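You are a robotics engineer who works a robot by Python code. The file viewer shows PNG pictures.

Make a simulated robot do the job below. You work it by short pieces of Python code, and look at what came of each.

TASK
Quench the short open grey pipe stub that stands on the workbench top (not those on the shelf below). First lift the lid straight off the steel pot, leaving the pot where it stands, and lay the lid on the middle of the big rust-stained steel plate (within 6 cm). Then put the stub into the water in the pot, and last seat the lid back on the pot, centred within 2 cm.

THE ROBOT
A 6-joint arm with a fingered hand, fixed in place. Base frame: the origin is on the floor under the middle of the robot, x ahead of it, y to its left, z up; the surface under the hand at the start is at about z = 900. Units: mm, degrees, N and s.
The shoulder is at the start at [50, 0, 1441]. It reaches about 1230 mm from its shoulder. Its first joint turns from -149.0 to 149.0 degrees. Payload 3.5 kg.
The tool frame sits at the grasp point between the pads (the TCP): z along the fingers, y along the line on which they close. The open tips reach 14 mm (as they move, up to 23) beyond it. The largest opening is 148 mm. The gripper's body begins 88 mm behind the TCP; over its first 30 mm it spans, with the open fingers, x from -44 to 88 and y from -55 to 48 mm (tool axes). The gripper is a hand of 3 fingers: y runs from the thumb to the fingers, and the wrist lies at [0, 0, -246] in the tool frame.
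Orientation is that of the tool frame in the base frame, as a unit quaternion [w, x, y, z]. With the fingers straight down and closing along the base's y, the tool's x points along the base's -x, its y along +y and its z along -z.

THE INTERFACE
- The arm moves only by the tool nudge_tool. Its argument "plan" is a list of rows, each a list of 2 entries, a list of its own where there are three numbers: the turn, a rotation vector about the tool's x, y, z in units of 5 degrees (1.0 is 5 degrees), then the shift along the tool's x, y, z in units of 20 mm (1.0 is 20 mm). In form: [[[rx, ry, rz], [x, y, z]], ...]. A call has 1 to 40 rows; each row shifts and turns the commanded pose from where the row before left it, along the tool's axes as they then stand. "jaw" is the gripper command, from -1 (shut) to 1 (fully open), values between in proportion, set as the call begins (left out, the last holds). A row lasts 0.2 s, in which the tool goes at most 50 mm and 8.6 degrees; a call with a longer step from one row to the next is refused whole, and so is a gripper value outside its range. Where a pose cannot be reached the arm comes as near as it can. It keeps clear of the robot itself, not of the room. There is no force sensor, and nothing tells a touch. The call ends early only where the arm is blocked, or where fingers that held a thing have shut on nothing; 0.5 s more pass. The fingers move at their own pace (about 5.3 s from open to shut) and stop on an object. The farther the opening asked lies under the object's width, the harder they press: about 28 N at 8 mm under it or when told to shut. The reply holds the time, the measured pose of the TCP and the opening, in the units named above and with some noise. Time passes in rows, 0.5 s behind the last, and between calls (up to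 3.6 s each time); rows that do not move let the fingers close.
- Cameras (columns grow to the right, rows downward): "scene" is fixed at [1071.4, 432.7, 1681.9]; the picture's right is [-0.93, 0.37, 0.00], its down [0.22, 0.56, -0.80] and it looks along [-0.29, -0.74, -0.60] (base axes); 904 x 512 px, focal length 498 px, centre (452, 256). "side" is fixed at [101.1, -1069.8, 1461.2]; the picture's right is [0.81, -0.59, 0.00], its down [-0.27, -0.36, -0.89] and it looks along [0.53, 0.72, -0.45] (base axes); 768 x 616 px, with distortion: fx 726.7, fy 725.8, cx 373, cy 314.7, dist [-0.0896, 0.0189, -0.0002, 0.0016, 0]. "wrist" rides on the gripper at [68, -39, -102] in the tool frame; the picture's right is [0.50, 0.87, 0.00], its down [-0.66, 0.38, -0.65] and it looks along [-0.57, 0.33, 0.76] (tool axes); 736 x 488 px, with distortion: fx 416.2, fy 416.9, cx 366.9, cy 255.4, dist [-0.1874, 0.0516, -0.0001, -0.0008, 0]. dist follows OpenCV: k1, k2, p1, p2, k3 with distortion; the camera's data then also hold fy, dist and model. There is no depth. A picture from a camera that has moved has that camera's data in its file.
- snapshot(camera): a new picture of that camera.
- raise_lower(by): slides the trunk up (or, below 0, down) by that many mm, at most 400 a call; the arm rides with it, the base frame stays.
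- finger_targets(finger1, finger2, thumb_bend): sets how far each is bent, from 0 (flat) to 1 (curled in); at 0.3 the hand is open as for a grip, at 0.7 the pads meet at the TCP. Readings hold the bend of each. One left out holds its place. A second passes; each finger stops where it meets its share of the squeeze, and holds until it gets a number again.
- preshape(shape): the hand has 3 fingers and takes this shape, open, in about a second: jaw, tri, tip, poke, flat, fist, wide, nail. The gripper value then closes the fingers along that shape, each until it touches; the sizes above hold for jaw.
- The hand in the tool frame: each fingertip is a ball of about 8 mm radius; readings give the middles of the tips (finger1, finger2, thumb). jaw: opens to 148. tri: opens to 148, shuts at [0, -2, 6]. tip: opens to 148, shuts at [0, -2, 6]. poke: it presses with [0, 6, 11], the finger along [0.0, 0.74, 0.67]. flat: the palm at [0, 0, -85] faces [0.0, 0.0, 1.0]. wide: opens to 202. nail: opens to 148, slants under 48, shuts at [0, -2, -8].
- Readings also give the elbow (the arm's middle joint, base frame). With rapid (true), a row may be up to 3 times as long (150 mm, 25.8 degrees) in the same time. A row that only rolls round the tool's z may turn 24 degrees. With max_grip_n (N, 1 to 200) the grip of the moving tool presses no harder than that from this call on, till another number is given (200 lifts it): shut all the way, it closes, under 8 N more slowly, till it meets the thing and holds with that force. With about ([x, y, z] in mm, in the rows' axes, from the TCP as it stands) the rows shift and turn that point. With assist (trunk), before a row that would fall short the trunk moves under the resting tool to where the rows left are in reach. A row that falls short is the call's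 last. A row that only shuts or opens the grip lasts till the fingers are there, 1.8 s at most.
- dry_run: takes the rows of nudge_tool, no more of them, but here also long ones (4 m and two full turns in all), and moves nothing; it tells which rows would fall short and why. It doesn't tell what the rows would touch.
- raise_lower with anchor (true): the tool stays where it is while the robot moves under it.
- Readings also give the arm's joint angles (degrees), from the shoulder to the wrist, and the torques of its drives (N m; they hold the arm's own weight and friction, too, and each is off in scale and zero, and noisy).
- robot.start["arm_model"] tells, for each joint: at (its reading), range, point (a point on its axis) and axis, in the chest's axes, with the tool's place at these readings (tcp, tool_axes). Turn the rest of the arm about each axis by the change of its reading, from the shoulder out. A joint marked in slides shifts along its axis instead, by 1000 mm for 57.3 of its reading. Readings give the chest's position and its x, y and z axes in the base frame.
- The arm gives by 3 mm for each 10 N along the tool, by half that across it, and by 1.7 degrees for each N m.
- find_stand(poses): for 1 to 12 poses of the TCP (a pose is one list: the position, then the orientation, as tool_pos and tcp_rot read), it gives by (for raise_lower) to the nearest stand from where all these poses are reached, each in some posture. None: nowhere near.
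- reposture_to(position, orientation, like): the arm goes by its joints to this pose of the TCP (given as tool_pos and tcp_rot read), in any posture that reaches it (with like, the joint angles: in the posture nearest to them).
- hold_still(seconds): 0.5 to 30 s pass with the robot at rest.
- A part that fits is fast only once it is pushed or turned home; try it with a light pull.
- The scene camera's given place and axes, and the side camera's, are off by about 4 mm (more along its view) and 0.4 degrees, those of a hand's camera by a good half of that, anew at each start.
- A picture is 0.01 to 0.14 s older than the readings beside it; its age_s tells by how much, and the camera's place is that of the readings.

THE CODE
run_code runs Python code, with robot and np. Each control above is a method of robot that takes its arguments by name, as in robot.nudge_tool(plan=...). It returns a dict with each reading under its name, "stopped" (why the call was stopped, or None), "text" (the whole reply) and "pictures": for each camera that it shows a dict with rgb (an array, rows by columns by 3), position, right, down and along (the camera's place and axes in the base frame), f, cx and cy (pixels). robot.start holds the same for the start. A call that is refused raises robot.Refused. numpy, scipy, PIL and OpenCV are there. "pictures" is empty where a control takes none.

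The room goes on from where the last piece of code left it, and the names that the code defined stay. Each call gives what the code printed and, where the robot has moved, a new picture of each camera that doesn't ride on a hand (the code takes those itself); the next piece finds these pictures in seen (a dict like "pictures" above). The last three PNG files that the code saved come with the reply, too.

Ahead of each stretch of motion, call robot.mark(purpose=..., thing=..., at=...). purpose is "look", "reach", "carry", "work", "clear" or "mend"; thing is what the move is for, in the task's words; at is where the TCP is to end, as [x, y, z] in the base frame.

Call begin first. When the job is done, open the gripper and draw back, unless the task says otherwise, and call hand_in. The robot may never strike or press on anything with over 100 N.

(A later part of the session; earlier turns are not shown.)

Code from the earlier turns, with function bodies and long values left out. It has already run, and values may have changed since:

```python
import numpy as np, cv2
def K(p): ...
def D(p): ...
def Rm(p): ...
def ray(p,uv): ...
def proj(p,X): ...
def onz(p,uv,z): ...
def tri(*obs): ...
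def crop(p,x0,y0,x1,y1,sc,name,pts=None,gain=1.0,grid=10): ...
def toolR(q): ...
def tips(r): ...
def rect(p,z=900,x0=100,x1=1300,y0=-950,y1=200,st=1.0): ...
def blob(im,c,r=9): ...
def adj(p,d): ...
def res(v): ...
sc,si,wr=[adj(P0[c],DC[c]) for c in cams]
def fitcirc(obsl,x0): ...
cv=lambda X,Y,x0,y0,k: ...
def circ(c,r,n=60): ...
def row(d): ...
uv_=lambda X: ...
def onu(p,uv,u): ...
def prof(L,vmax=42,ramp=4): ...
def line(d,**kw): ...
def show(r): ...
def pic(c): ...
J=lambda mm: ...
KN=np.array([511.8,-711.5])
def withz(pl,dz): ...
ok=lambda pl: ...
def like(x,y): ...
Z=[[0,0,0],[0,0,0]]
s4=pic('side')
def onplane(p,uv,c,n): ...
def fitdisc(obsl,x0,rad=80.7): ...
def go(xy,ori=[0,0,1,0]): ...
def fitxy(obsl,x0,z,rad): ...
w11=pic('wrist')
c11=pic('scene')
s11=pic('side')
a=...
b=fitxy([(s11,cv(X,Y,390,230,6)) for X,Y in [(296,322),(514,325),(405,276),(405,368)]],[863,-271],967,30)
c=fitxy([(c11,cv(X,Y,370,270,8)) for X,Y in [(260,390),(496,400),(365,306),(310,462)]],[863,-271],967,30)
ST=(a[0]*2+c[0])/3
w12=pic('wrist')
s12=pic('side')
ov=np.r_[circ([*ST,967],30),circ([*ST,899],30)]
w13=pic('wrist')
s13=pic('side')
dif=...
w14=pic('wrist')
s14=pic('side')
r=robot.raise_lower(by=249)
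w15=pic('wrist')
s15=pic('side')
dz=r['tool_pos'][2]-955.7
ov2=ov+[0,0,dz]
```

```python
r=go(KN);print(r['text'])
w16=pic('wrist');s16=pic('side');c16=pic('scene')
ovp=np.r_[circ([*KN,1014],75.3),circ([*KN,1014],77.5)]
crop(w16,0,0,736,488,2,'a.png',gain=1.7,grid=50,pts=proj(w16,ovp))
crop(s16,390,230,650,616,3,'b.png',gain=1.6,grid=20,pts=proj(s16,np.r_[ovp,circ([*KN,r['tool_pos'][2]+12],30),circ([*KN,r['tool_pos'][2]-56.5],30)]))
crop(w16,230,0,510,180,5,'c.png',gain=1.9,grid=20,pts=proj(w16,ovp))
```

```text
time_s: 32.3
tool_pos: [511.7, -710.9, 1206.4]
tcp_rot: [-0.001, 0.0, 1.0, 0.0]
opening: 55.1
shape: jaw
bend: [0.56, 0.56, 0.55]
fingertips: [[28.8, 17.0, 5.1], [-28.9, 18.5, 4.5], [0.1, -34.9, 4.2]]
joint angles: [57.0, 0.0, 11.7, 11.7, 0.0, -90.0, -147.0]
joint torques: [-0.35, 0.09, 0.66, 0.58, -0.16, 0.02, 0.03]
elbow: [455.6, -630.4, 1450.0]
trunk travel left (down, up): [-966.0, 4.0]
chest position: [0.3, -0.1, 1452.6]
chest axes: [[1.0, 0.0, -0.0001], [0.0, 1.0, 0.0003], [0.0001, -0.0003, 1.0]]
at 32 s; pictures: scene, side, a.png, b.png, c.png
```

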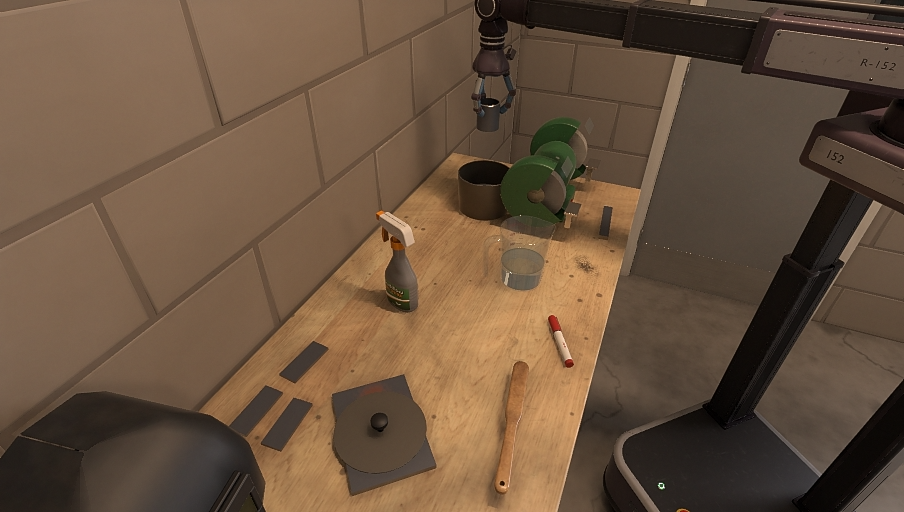

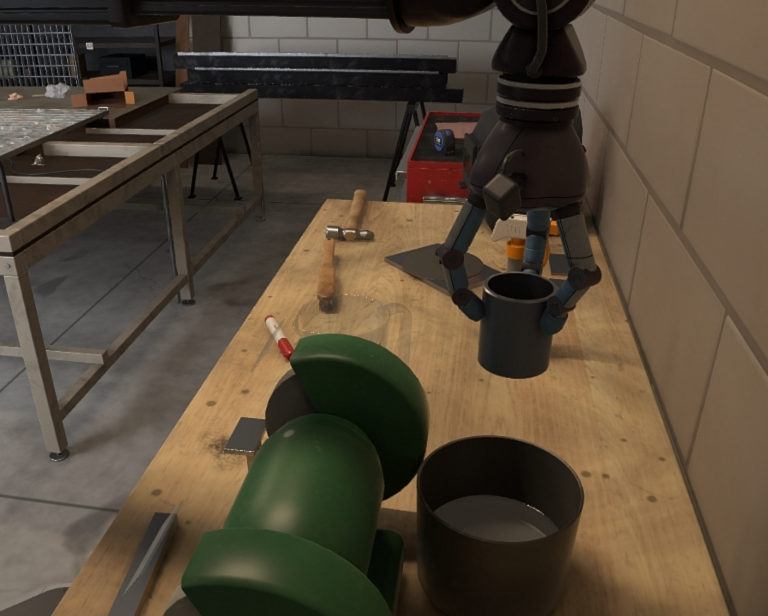

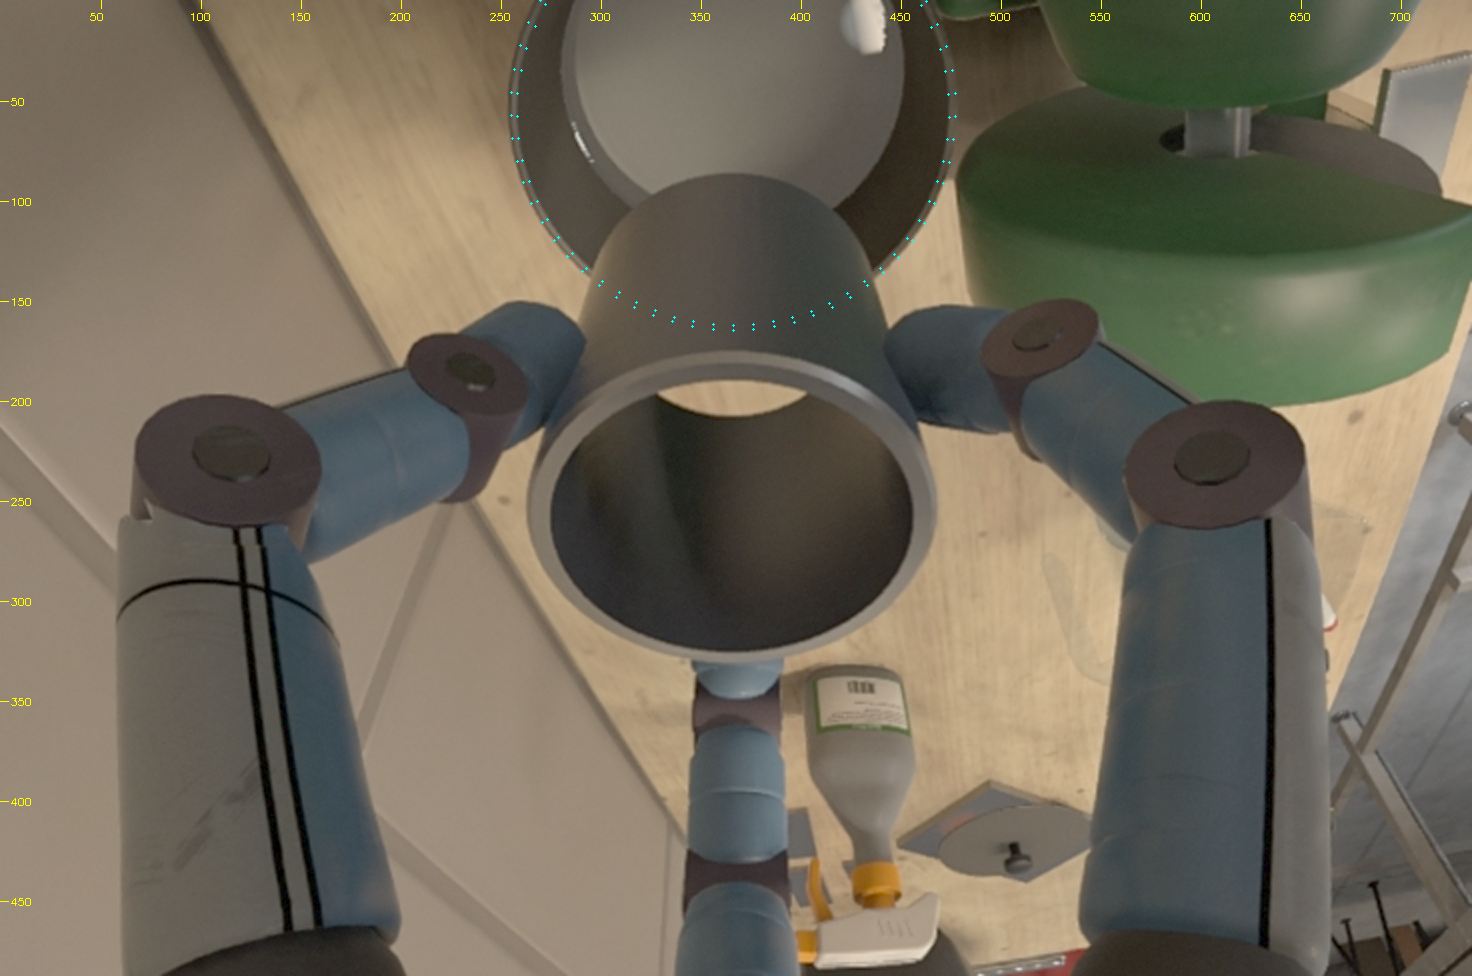

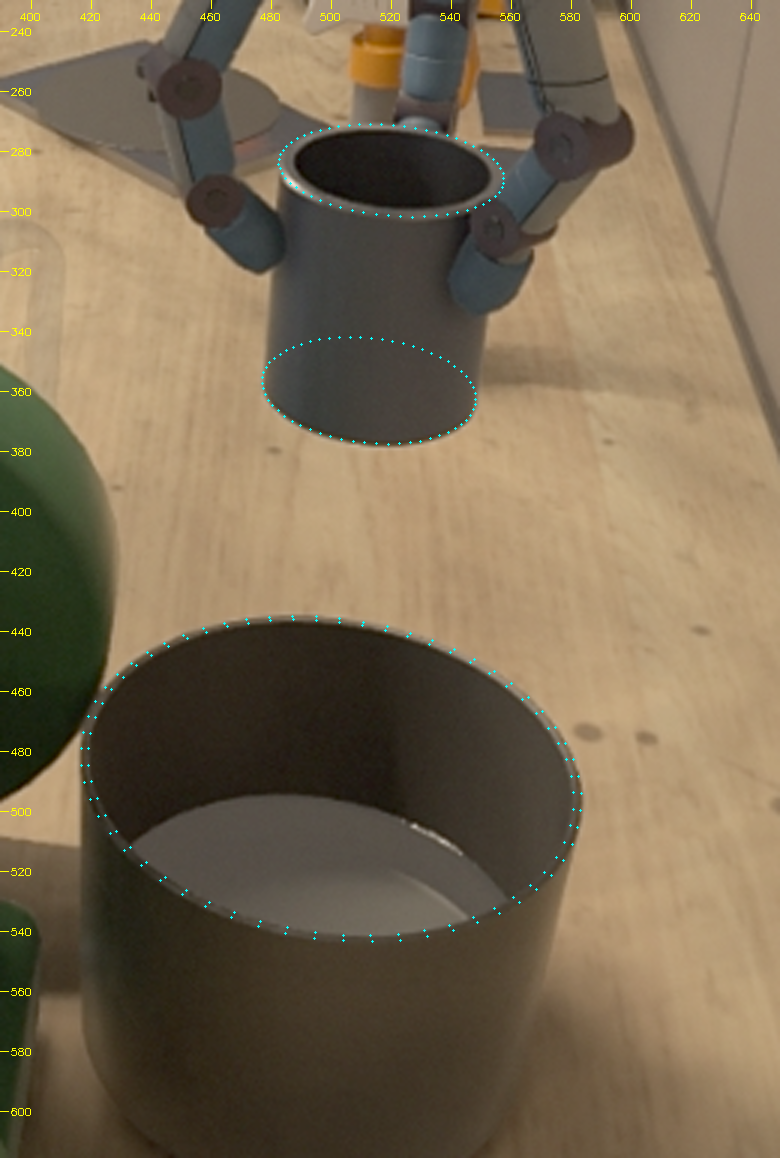

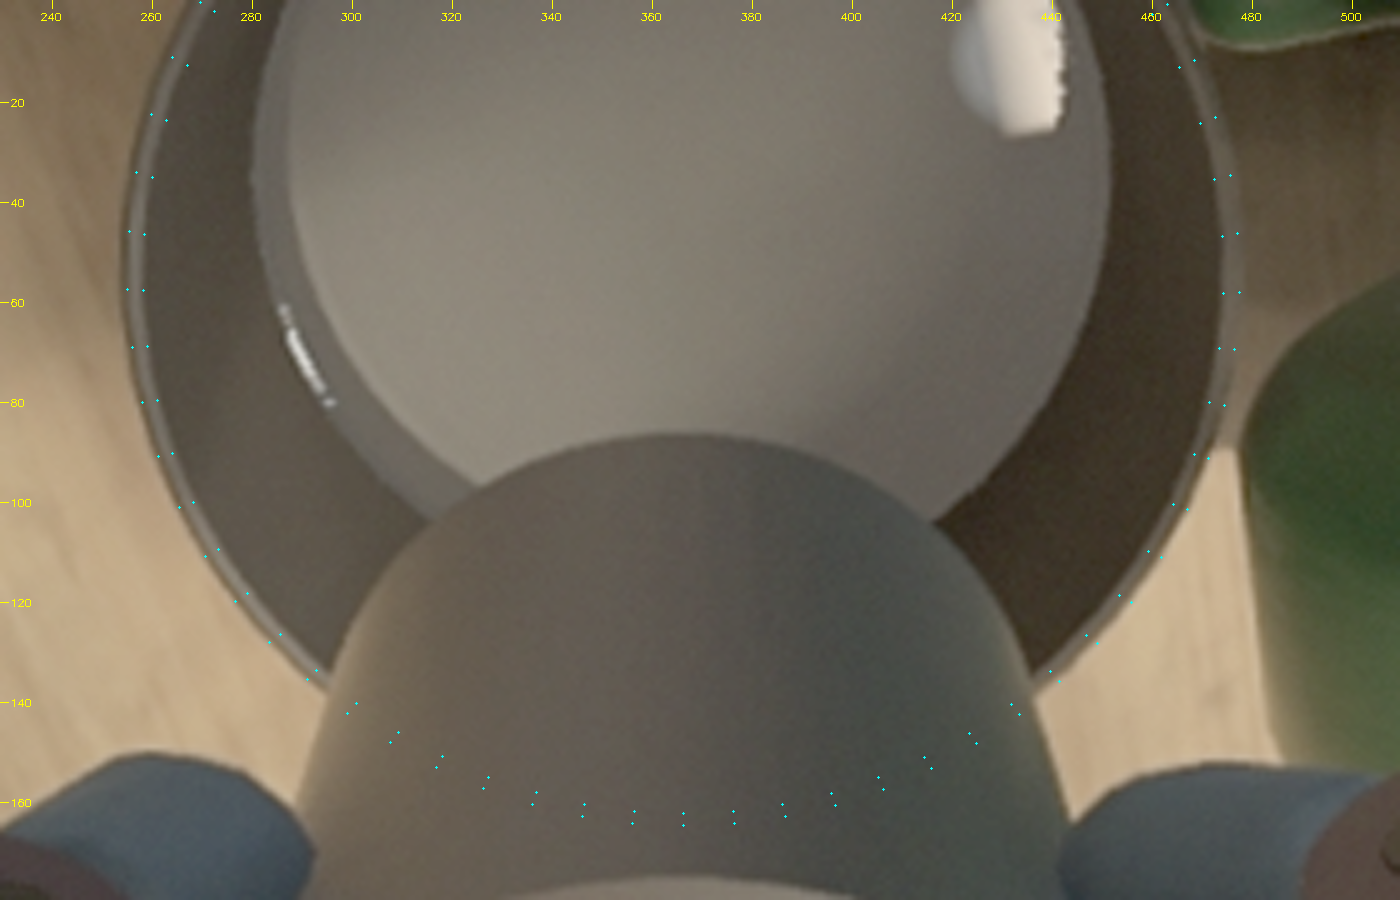

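```python
fl=[(w16,cv(X,Y,230,0,5)) for X,Y in [(288,130),(318,300),(400,430),(470,485)]]+[(s16,cv(X,Y,390,230,3)) for X,Y in [(400,875),(465,915)]]
wa=[(w16,cv(X,Y,230,0,5)) for X,Y in [(251,170),(1112,170),(430,520),(935,520)]]+[(s16,cv(X,Y,390,230,3)) for X,Y in [(133,845),(290,795)]]
for z in (900,905,910,915): print('floor',z,[float(np.linalg.norm(onz(p,uv,z)[:2]-KN).round(1)) for p,uv in fl])
for z in (935,938,941): print('water',z,[float(np.linalg.norm(onz(p,uv,z)[:2]-KN).round(1)) for p,uv in wa])
# knuckle outer radius from side view, in the finger's plane
def onvert(p,uv,c,ang,off):
    n=np.array([-np.sin(ang),np.cos(ang),0]);return onplane(p,uv,np.array([*c,0])+n*off,n)
for off in (-8,8):
    X=onvert(s16,cv(634,135,390,230,3),KN,-np.pi/2,off);print('thumb outer',off,(X-[*KN,1206.4]).round(1))
X=onvert(w16,cv(135,462,0,0,2),KN,-np.pi/2,-8);print('thumb outer wrist',(X-[*KN,1206.4]).round(1))
X=onvert(w16,cv(1306,462,0,0,2),KN,np.radians(150),8);print('f1 outer wrist',(X-[*KN,1206.4]).round(1),np.linalg.norm(X[:2]-KN))
# arm underside at the earlier low pose (TCP z 1037)
for uv in [(20,204),(140,223),(300,232),(392,247)]:
    X=onvert(s4,uv,KN,np.radians(-57),-30);print('arm underside',X.round(0),'-> at release',round(X[2]-79))
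```

```text
floor 900 [73.2, 73.9, 75.1, 75.0, 86.6, 84.5]
floor 905 [72.5, 72.7, 73.6, 73.3, 81.3, 80.1]
floor 910 [71.7, 71.5, 72.0, 71.6, 76.0, 75.8]
floor 915 [70.9, 70.3, 70.4, 69.8, 70.8, 71.7]
water 935 [74.0, 73.4, 73.0, 72.7, 74.2, 76.8]
water 938 [73.5, 72.9, 71.9, 71.6, 72.3, 73.3]
water 941 [72.9, 72.4, 70.8, 70.5, 70.5, 69.8]
thumb outer -8 [ -8.  -79.9  52.2]
thumb outer 8 [  8.  -69.   44.2]
thumb outer wrist [ -8.  -68.3  47.8]
f1 outer wrist [-61.4  26.2  46.4] 66.78623217685609
arm underside [ 220. -318. 1242.] -> at release 1163
arm underside [ 300. -440. 1239.] -> at release 1160
arm underside [ 388. -577. 1251.] -> at release 1172
arm underside [ 433. -645. 1249.] -> at release 1170
at 32 s; pictures: none, as the robot has not moved
```

```python
r=robot.raise_lower(by=-232);print(r['text'])
w17=pic('wrist');s17=pic('side')
zt=r['tool_pos'][2]
crop(w17,0,0,736,488,2,'a.png',gain=1.9,grid=50,pts=proj(w17,np.r_[ovp,circ([*KN,zt-56.7],30)]))
crop(s17,390,330,620,616,4,'b.png',gain=1.8,grid=20,pts=proj(s17,ovp))
```

```text
time_s: 35.4
tool_pos: [511.9, -711.5, 973.4]
tcp_rot: [-0.001, 0.0, 1.0, 0.0]
opening: 55.2
shape: jaw
bend: [0.56, 0.56, 0.55]
fingertips: [[28.8, 17.0, 5.1], [-28.9, 18.5, 4.5], [0.1, -34.9, 4.2]]
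joint angles: [57.0, 0.0, 11.7, 11.7, 0.0, -90.0, -147.0]
joint torques: [0.45, 0.04, 0.31, 0.29, 0.0, 0.01, 0.0]
elbow: [456.8, -626.0, 1220.4]
trunk travel left (down, up): [-734.0, 236.0]
chest position: [0.4, -0.4, 1219.3]
chest axes: [[1.0, 0.0, -0.0001], [0.0, 1.0, 0.0003], [0.0001, -0.0003, 1.0]]
at 35 s; pictures: scene, side, a.png, b.png
```

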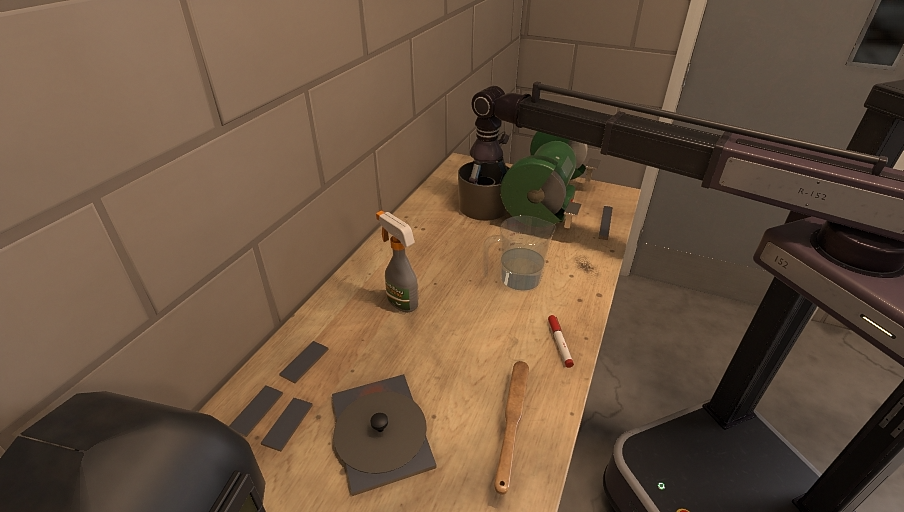

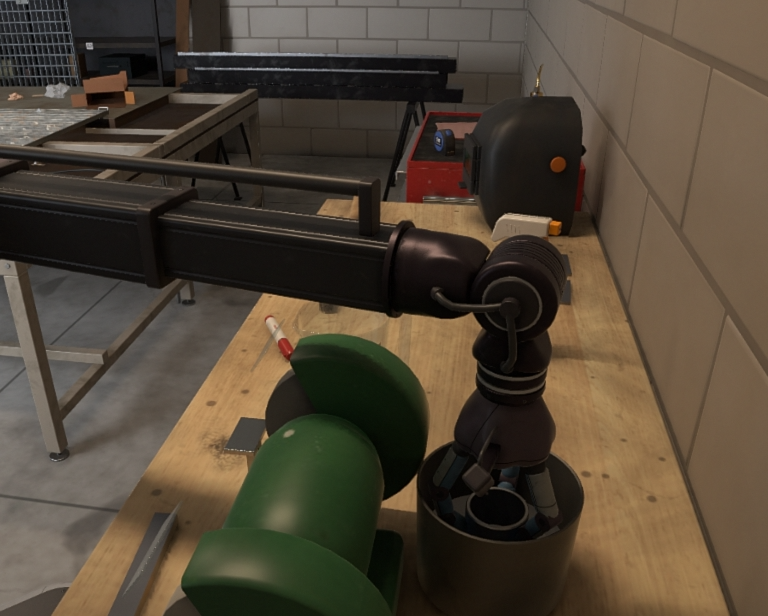

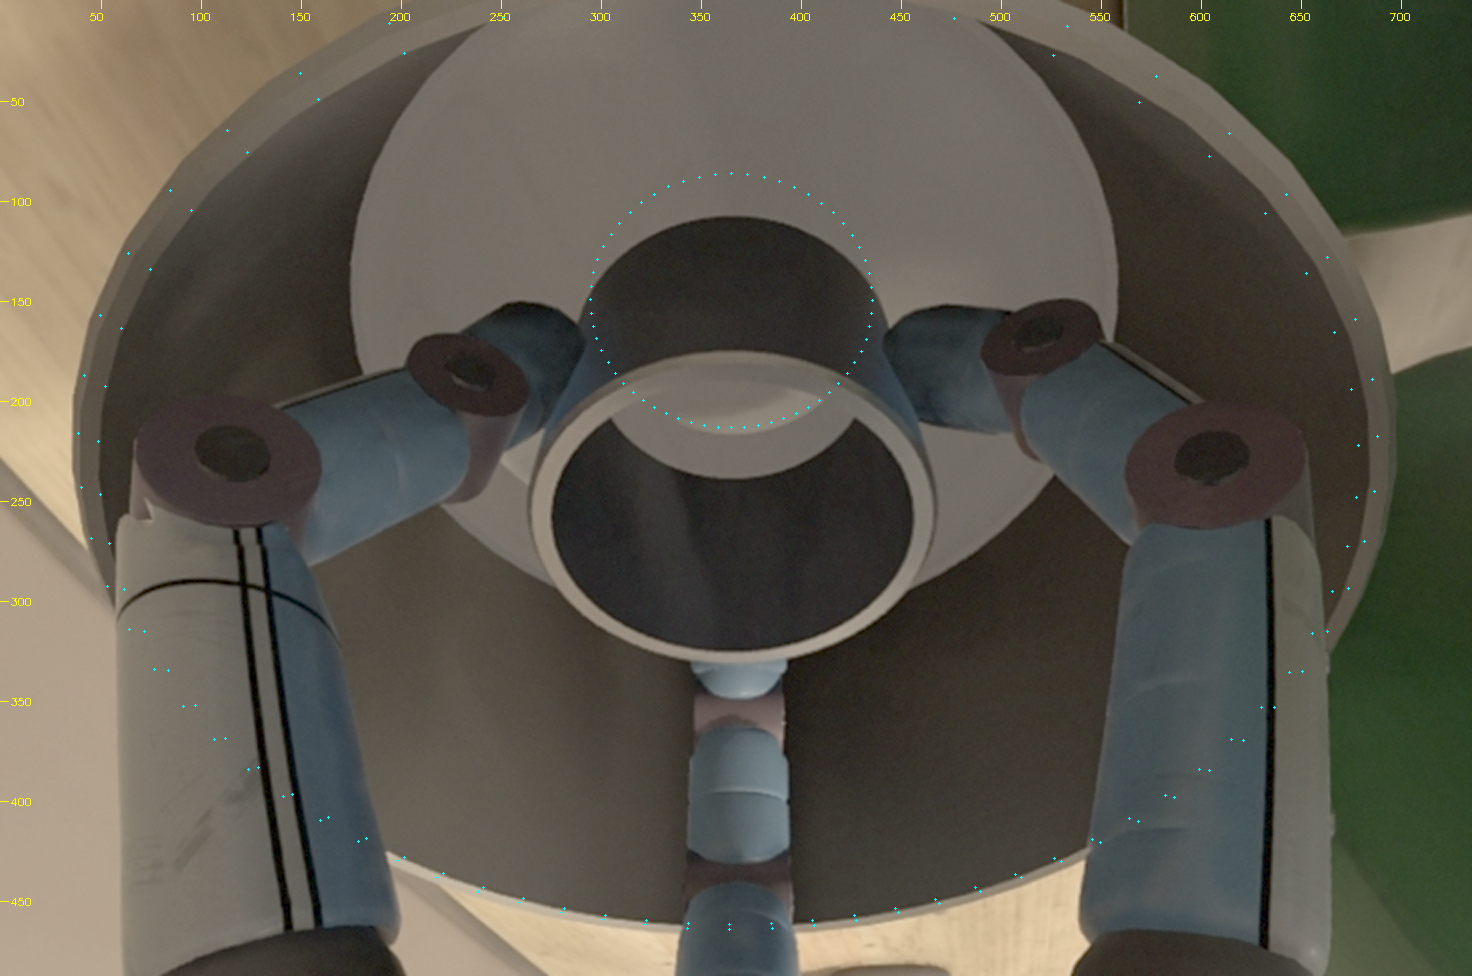

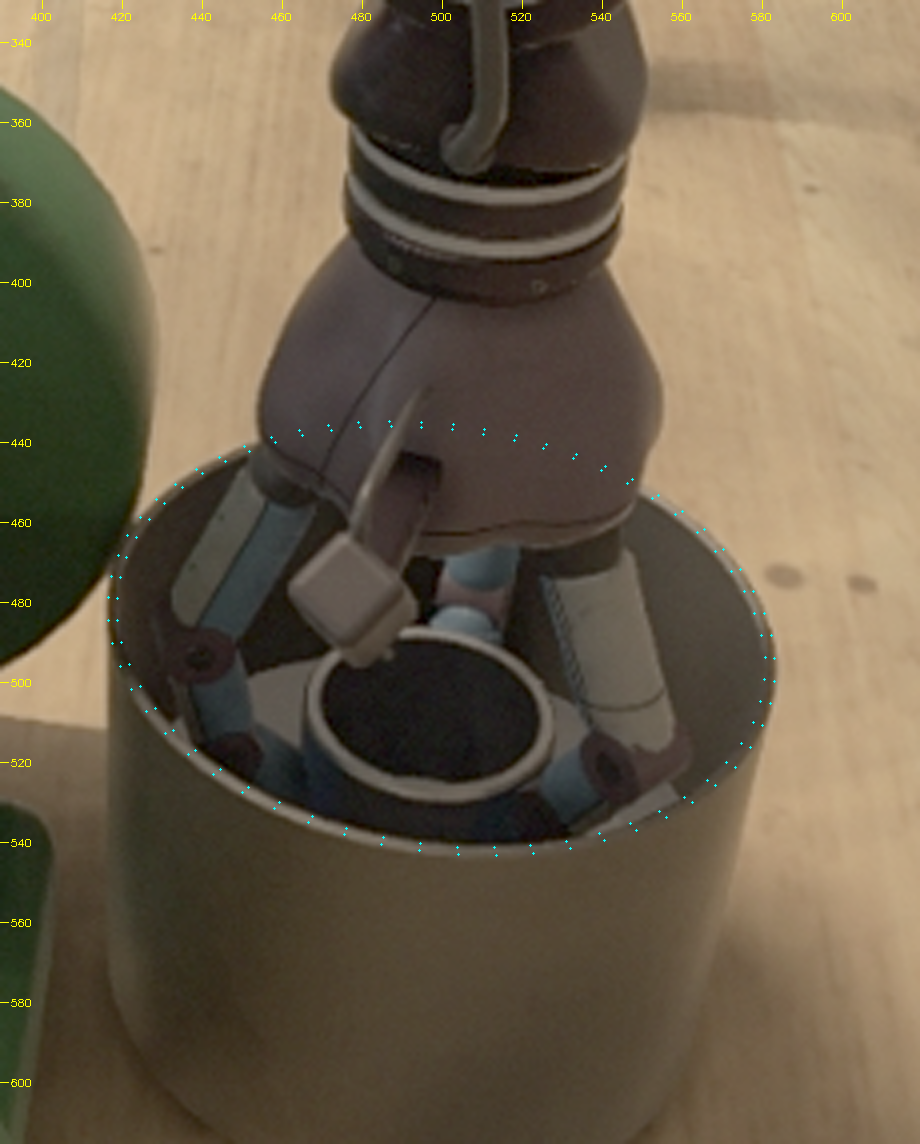

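```python
r=robot.raise_lower(by=-16);print(r['text'])
w18=pic('wrist');s18=pic('side')
crop(w18,0,0,736,488,2,'a.png',gain=1.9,grid=50,pts=proj(w18,ovp))
crop(s18,390,330,620,616,4,'b.png',gain=1.8,grid=20,pts=proj(s18,ovp))
```

```text
time_s: 36.2
tool_pos: [511.5, -711.3, 959.1]
tcp_rot: [0.0, 0.0, 1.0, -0.001]
opening: 55.2
shape: jaw
bend: [0.56, 0.56, 0.55]
fingertips: [[28.8, 17.0, 5.1], [-28.9, 18.5, 4.5], [0.1, -34.9, 4.2]]
joint angles: [57.0, 0.0, 11.7, 11.7, 0.0, -89.9, -147.0]
joint torques: [0.27, 0.03, -0.73, -0.95, 0.01, -0.59, 0.0]
elbow: [455.4, -627.6, 1204.3]
trunk travel left (down, up): [-718.0, 252.0]
chest position: [-0.5, 0.1, 1203.8]
chest axes: [[1.0, 0.0, 0.0005], [0.0, 1.0, -0.0005], [-0.0005, 0.0005, 1.0]]
at 36 s; pictures: scene, side, a.png, b.png
```

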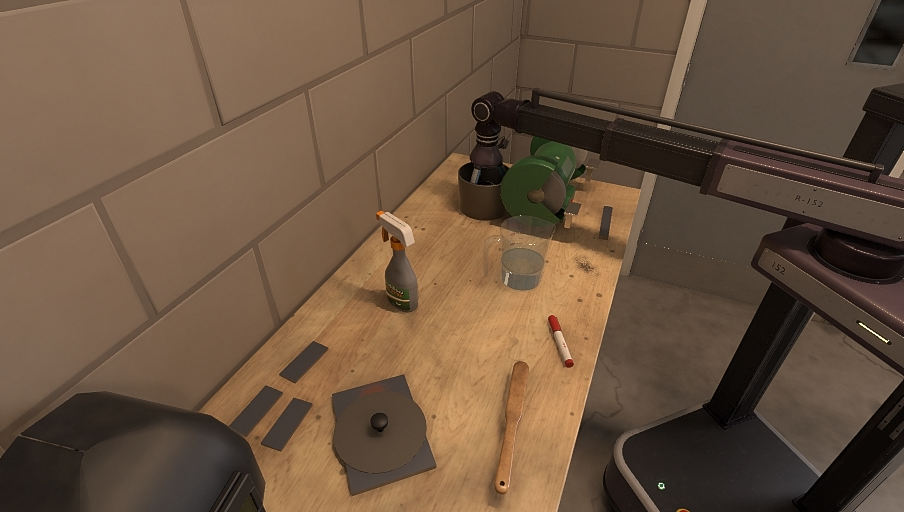

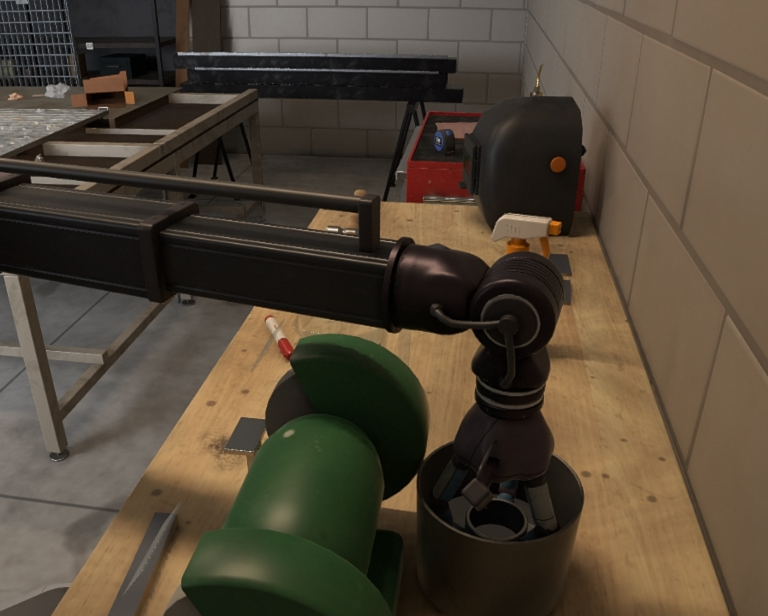

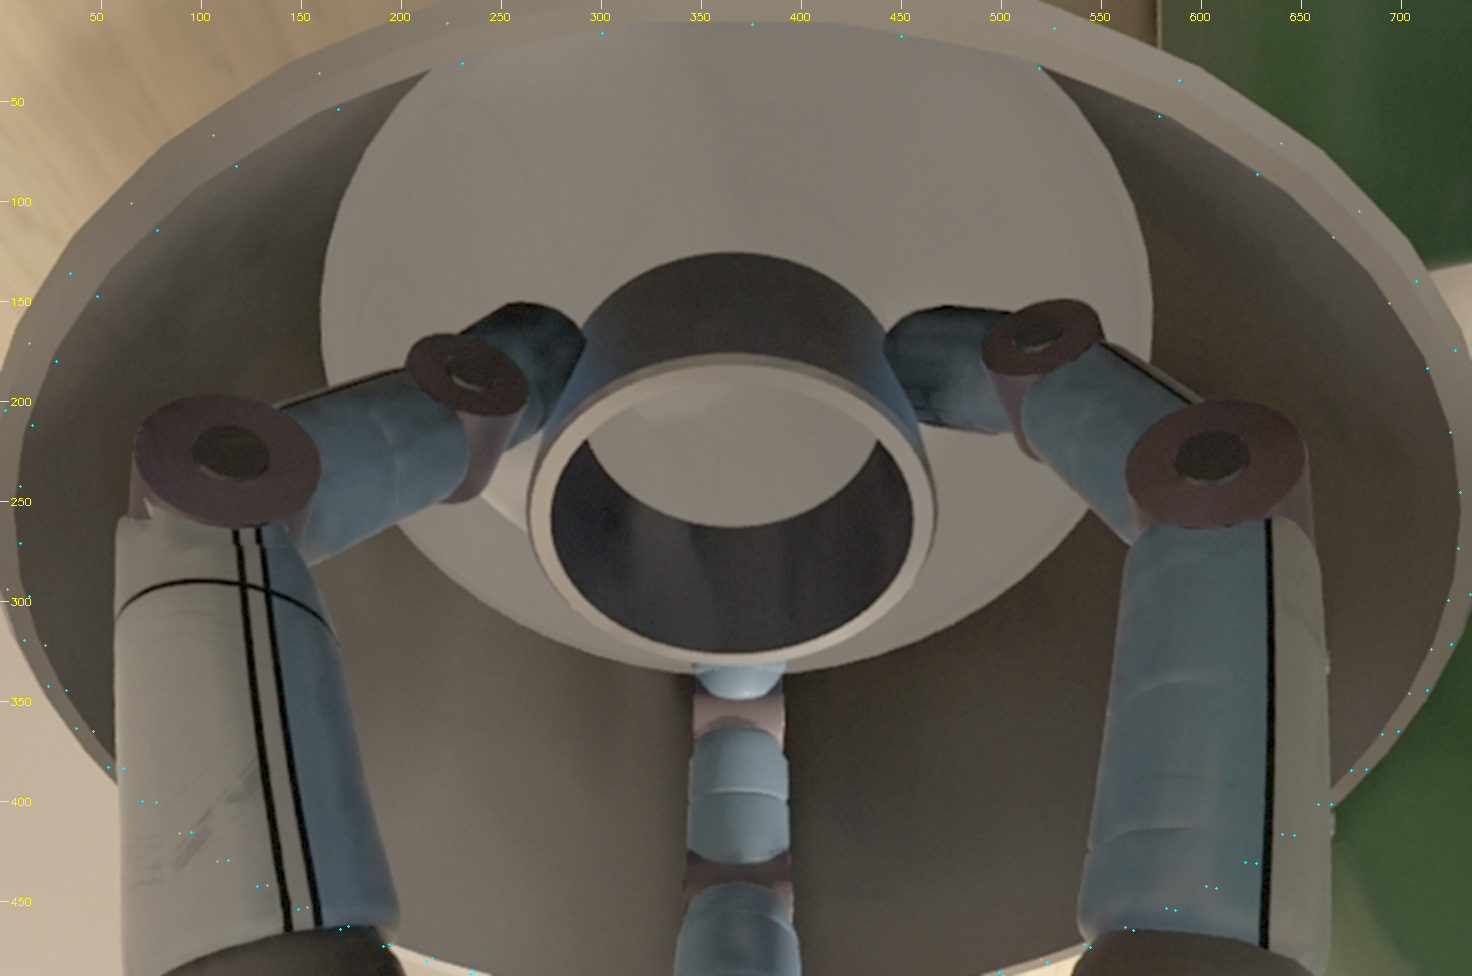

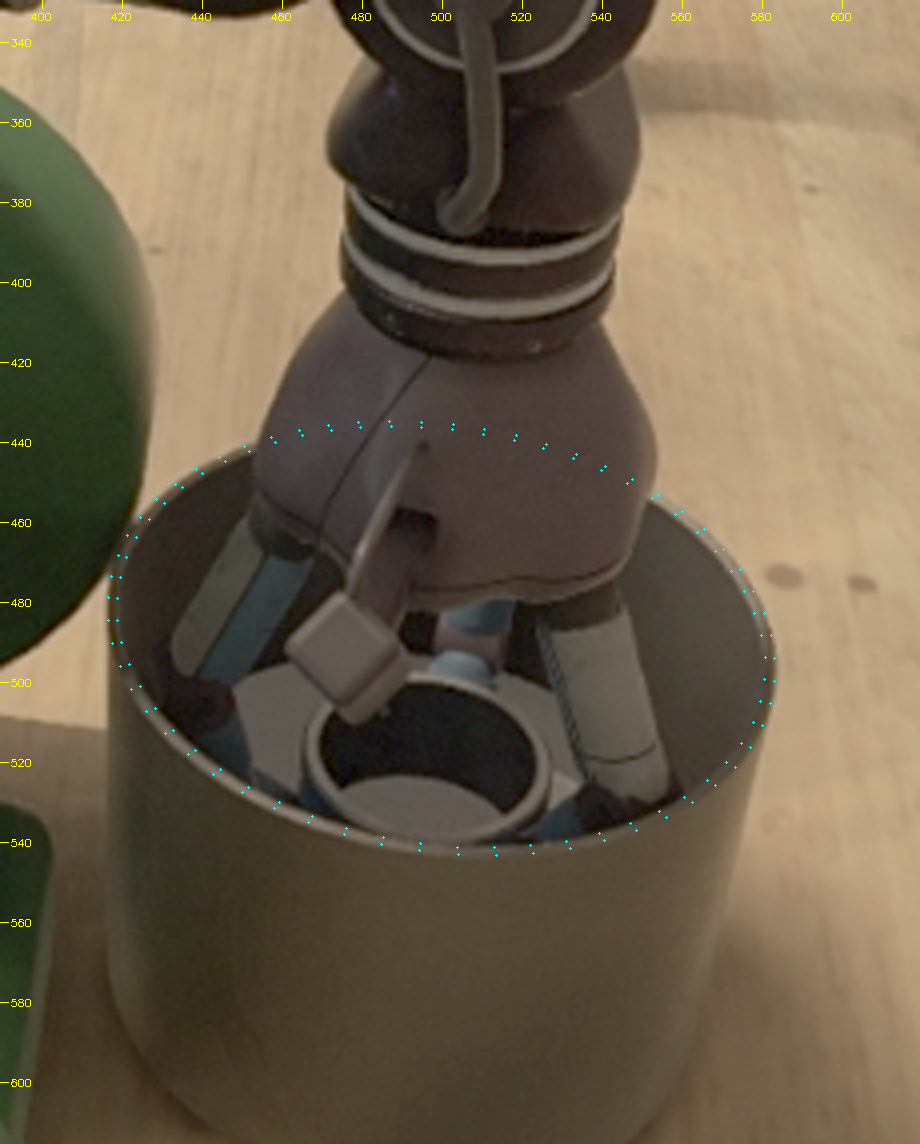

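```python
robot.mark(purpose='clear',thing='short grey pipe stub',at=[511.8,-711.5,1170])
r=robot.nudge_tool(plan=[Z],jaw=J(68));print(r['text'])
w19=pic('wrist');s19=pic('side')
crop(w19,0,0,736,488,2,'a.png',gain=1.9,grid=50,pts=proj(w19,ovp))
crop(s19,390,330,620,616,4,'b.png',gain=1.8,grid=20,pts=proj(s19,ovp))
```

```text
time_s: 37.4
tool_pos: [510.7, -711.3, 957.5]
tcp_rot: [-0.001, 0.0, 1.0, 0.0]
opening: 69.2
shape: jaw
bend: [0.52, 0.52, 0.51]
fingertips: [[35.5, 21.0, 6.5], [-35.8, 21.0, 6.7], [0.2, -42.4, 6.3]]
joint angles: [57.0, 0.0, 11.7, 11.7, 0.0, -90.0, -147.0]
joint torques: [0.19, 0.05, 0.15, 0.1, -0.06, 0.03, 0.01]
elbow: [456.9, -625.9, 1201.5]
joints allow a turn about the tool's z of: [320.0, -20.0]
trunk travel left (down, up): [-718.0, 252.0]
chest position: [0.4, -0.1, 1203.0]
chest axes: [[1.0, 0.0001, 0.0], [-0.0001, 1.0, 0.0], [0.0, 0.0, 1.0]]
at 37 s; pictures: scene, side, a.png, b.png
```

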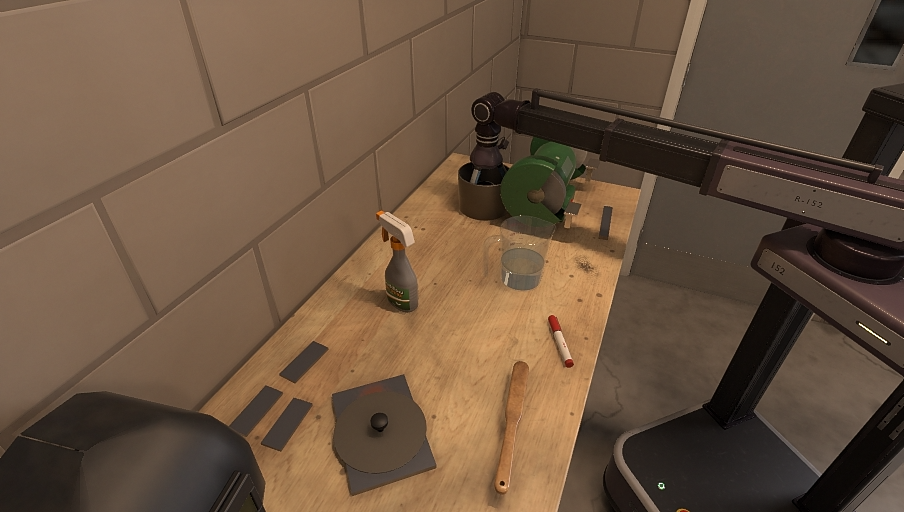

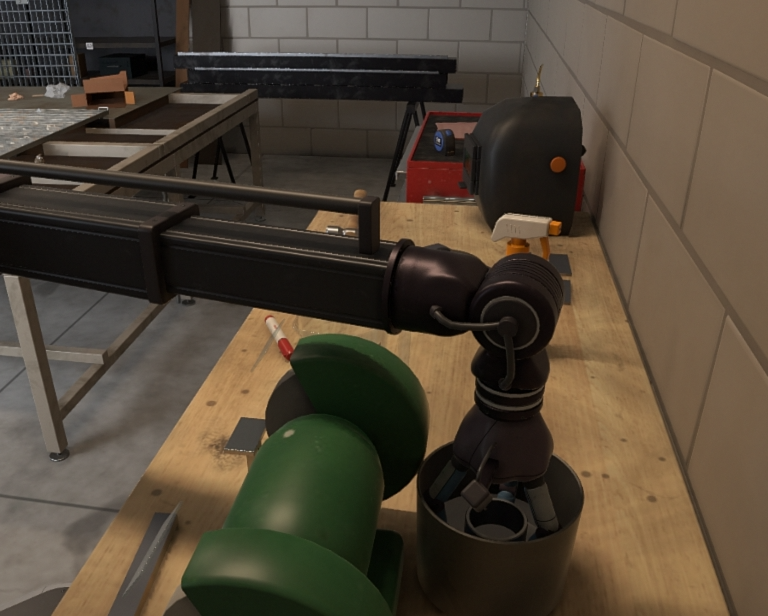

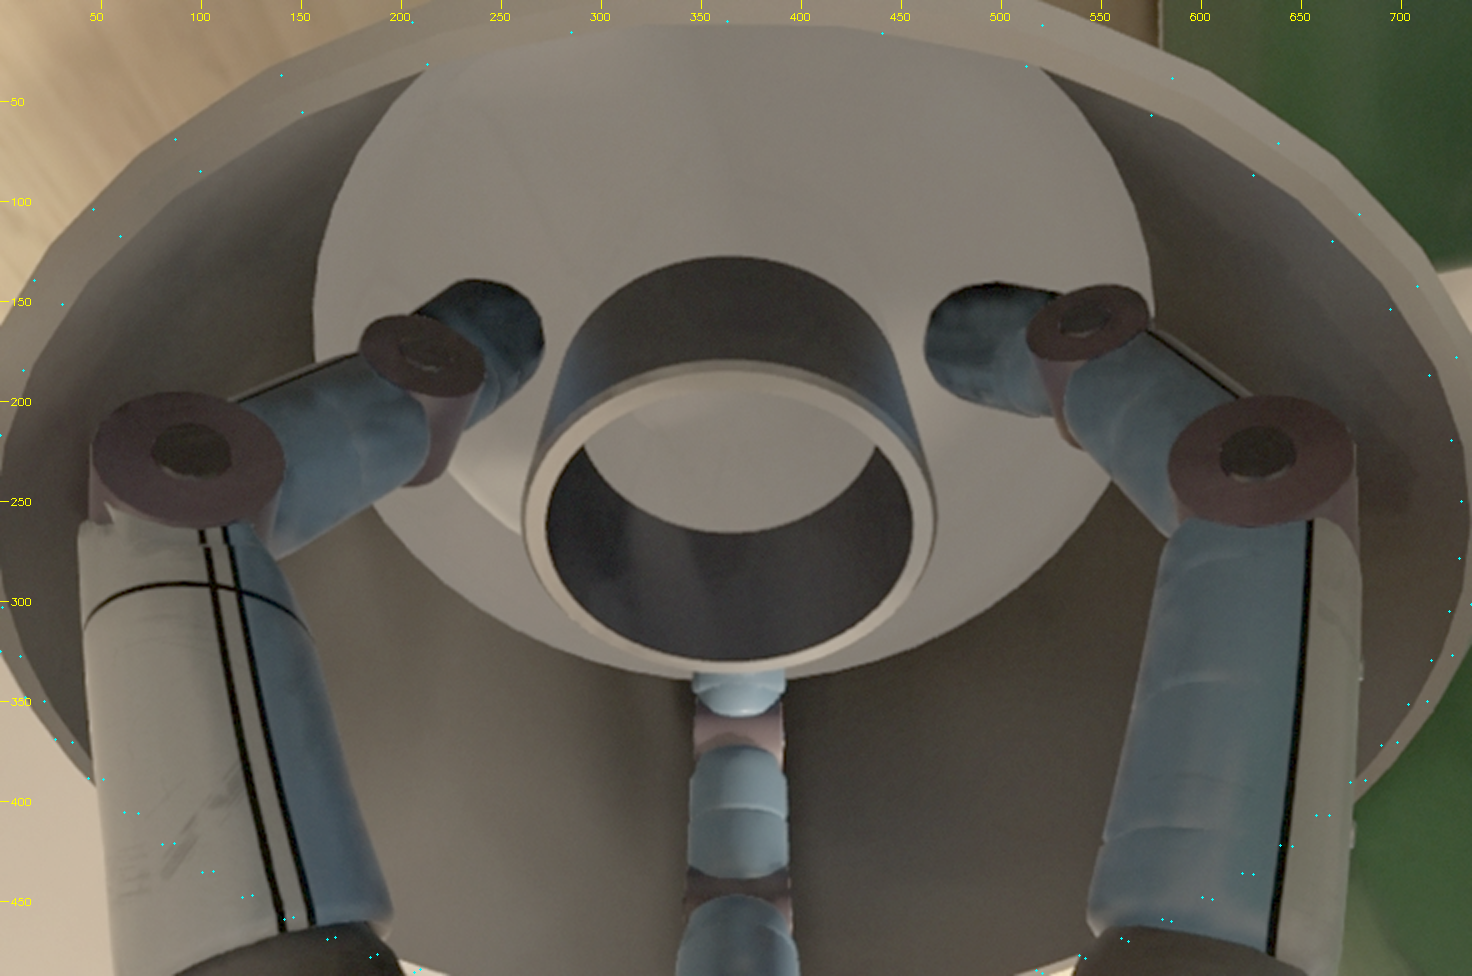

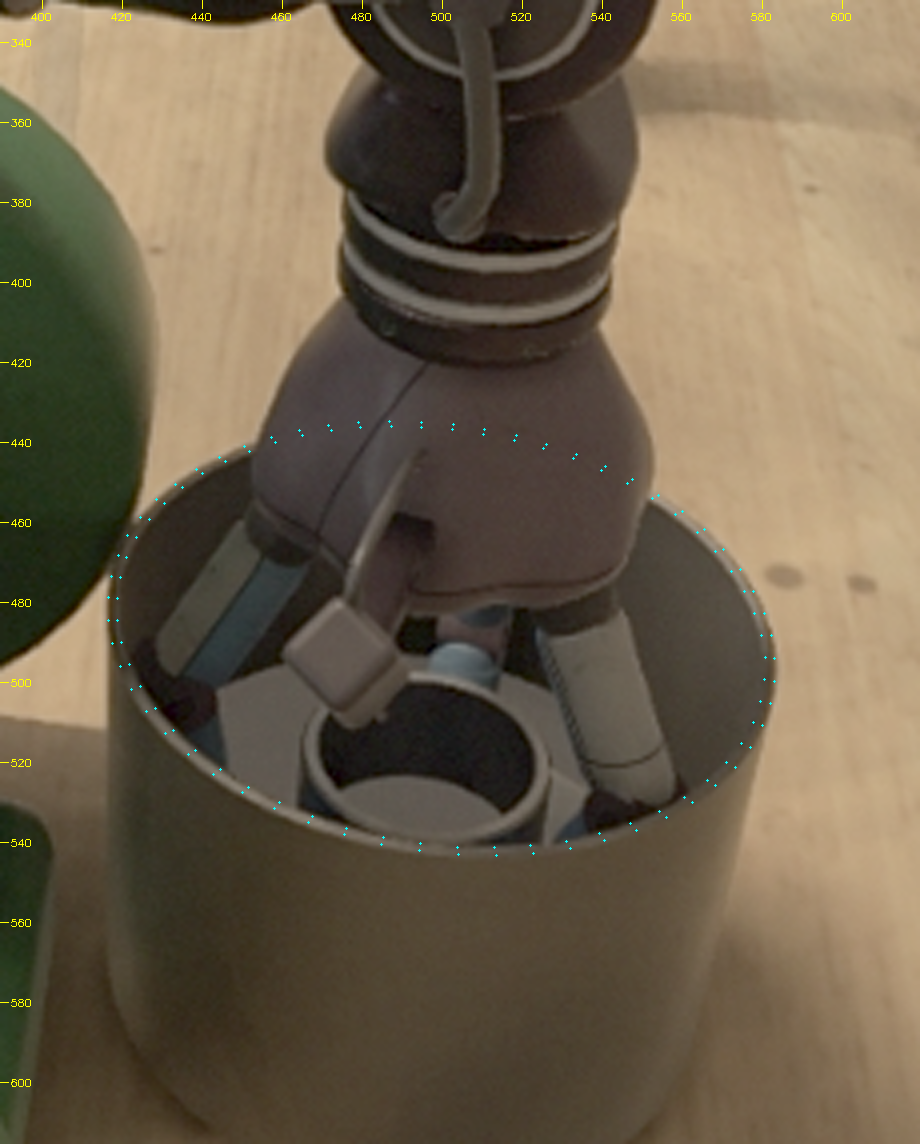

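```python
r=robot.raise_lower(by=212);print(r['text'])
w20=pic('wrist');s20=pic('side');c20=pic('scene')
LK=np.array([990.6,-92.8])
crop(w20,0,0,736,488,1,'a.png',gain=1.7,grid=50,pts=proj(w20,ovp))
ovl=np.r_[circ([*LK,910],80.7),circ([*LK,936.5],14.5,20)]
crop(s20,370,200,520,320,7,'b.png',gain=1.6,pts=proj(s20,ovl))
crop(c20,320,360,460,500,7,'c.png',gain=1.5,pts=proj(c20,ovl))
```

```text
time_s: 40.3
tool_pos: [511.3, -711.2, 1169.3]
tcp_rot: [-0.001, 0.0, 1.0, 0.0]
opening: 69.1
shape: jaw
bend: [0.52, 0.52, 0.51]
fingertips: [[35.5, 21.0, 6.5], [-36.1, 21.2, 5.7], [0.2, -42.4, 6.3]]
joint angles: [57.0, 0.0, 11.7, 11.7, 0.0, -90.0, -147.0]
joint torques: [0.34, 0.04, 0.16, 0.11, -0.05, 0.02, -0.01]
elbow: [456.7, -628.6, 1414.8]
trunk travel left (down, up): [-930.0, 40.0]
chest position: [-0.0, 1.3, 1415.2]
chest axes: [[1.0, 0.0, 0.0], [0.0, 1.0, 0.0001], [0.0, -0.0001, 1.0]]
at 40 s; pictures: scene, side, a.png, b.png, c.png
```

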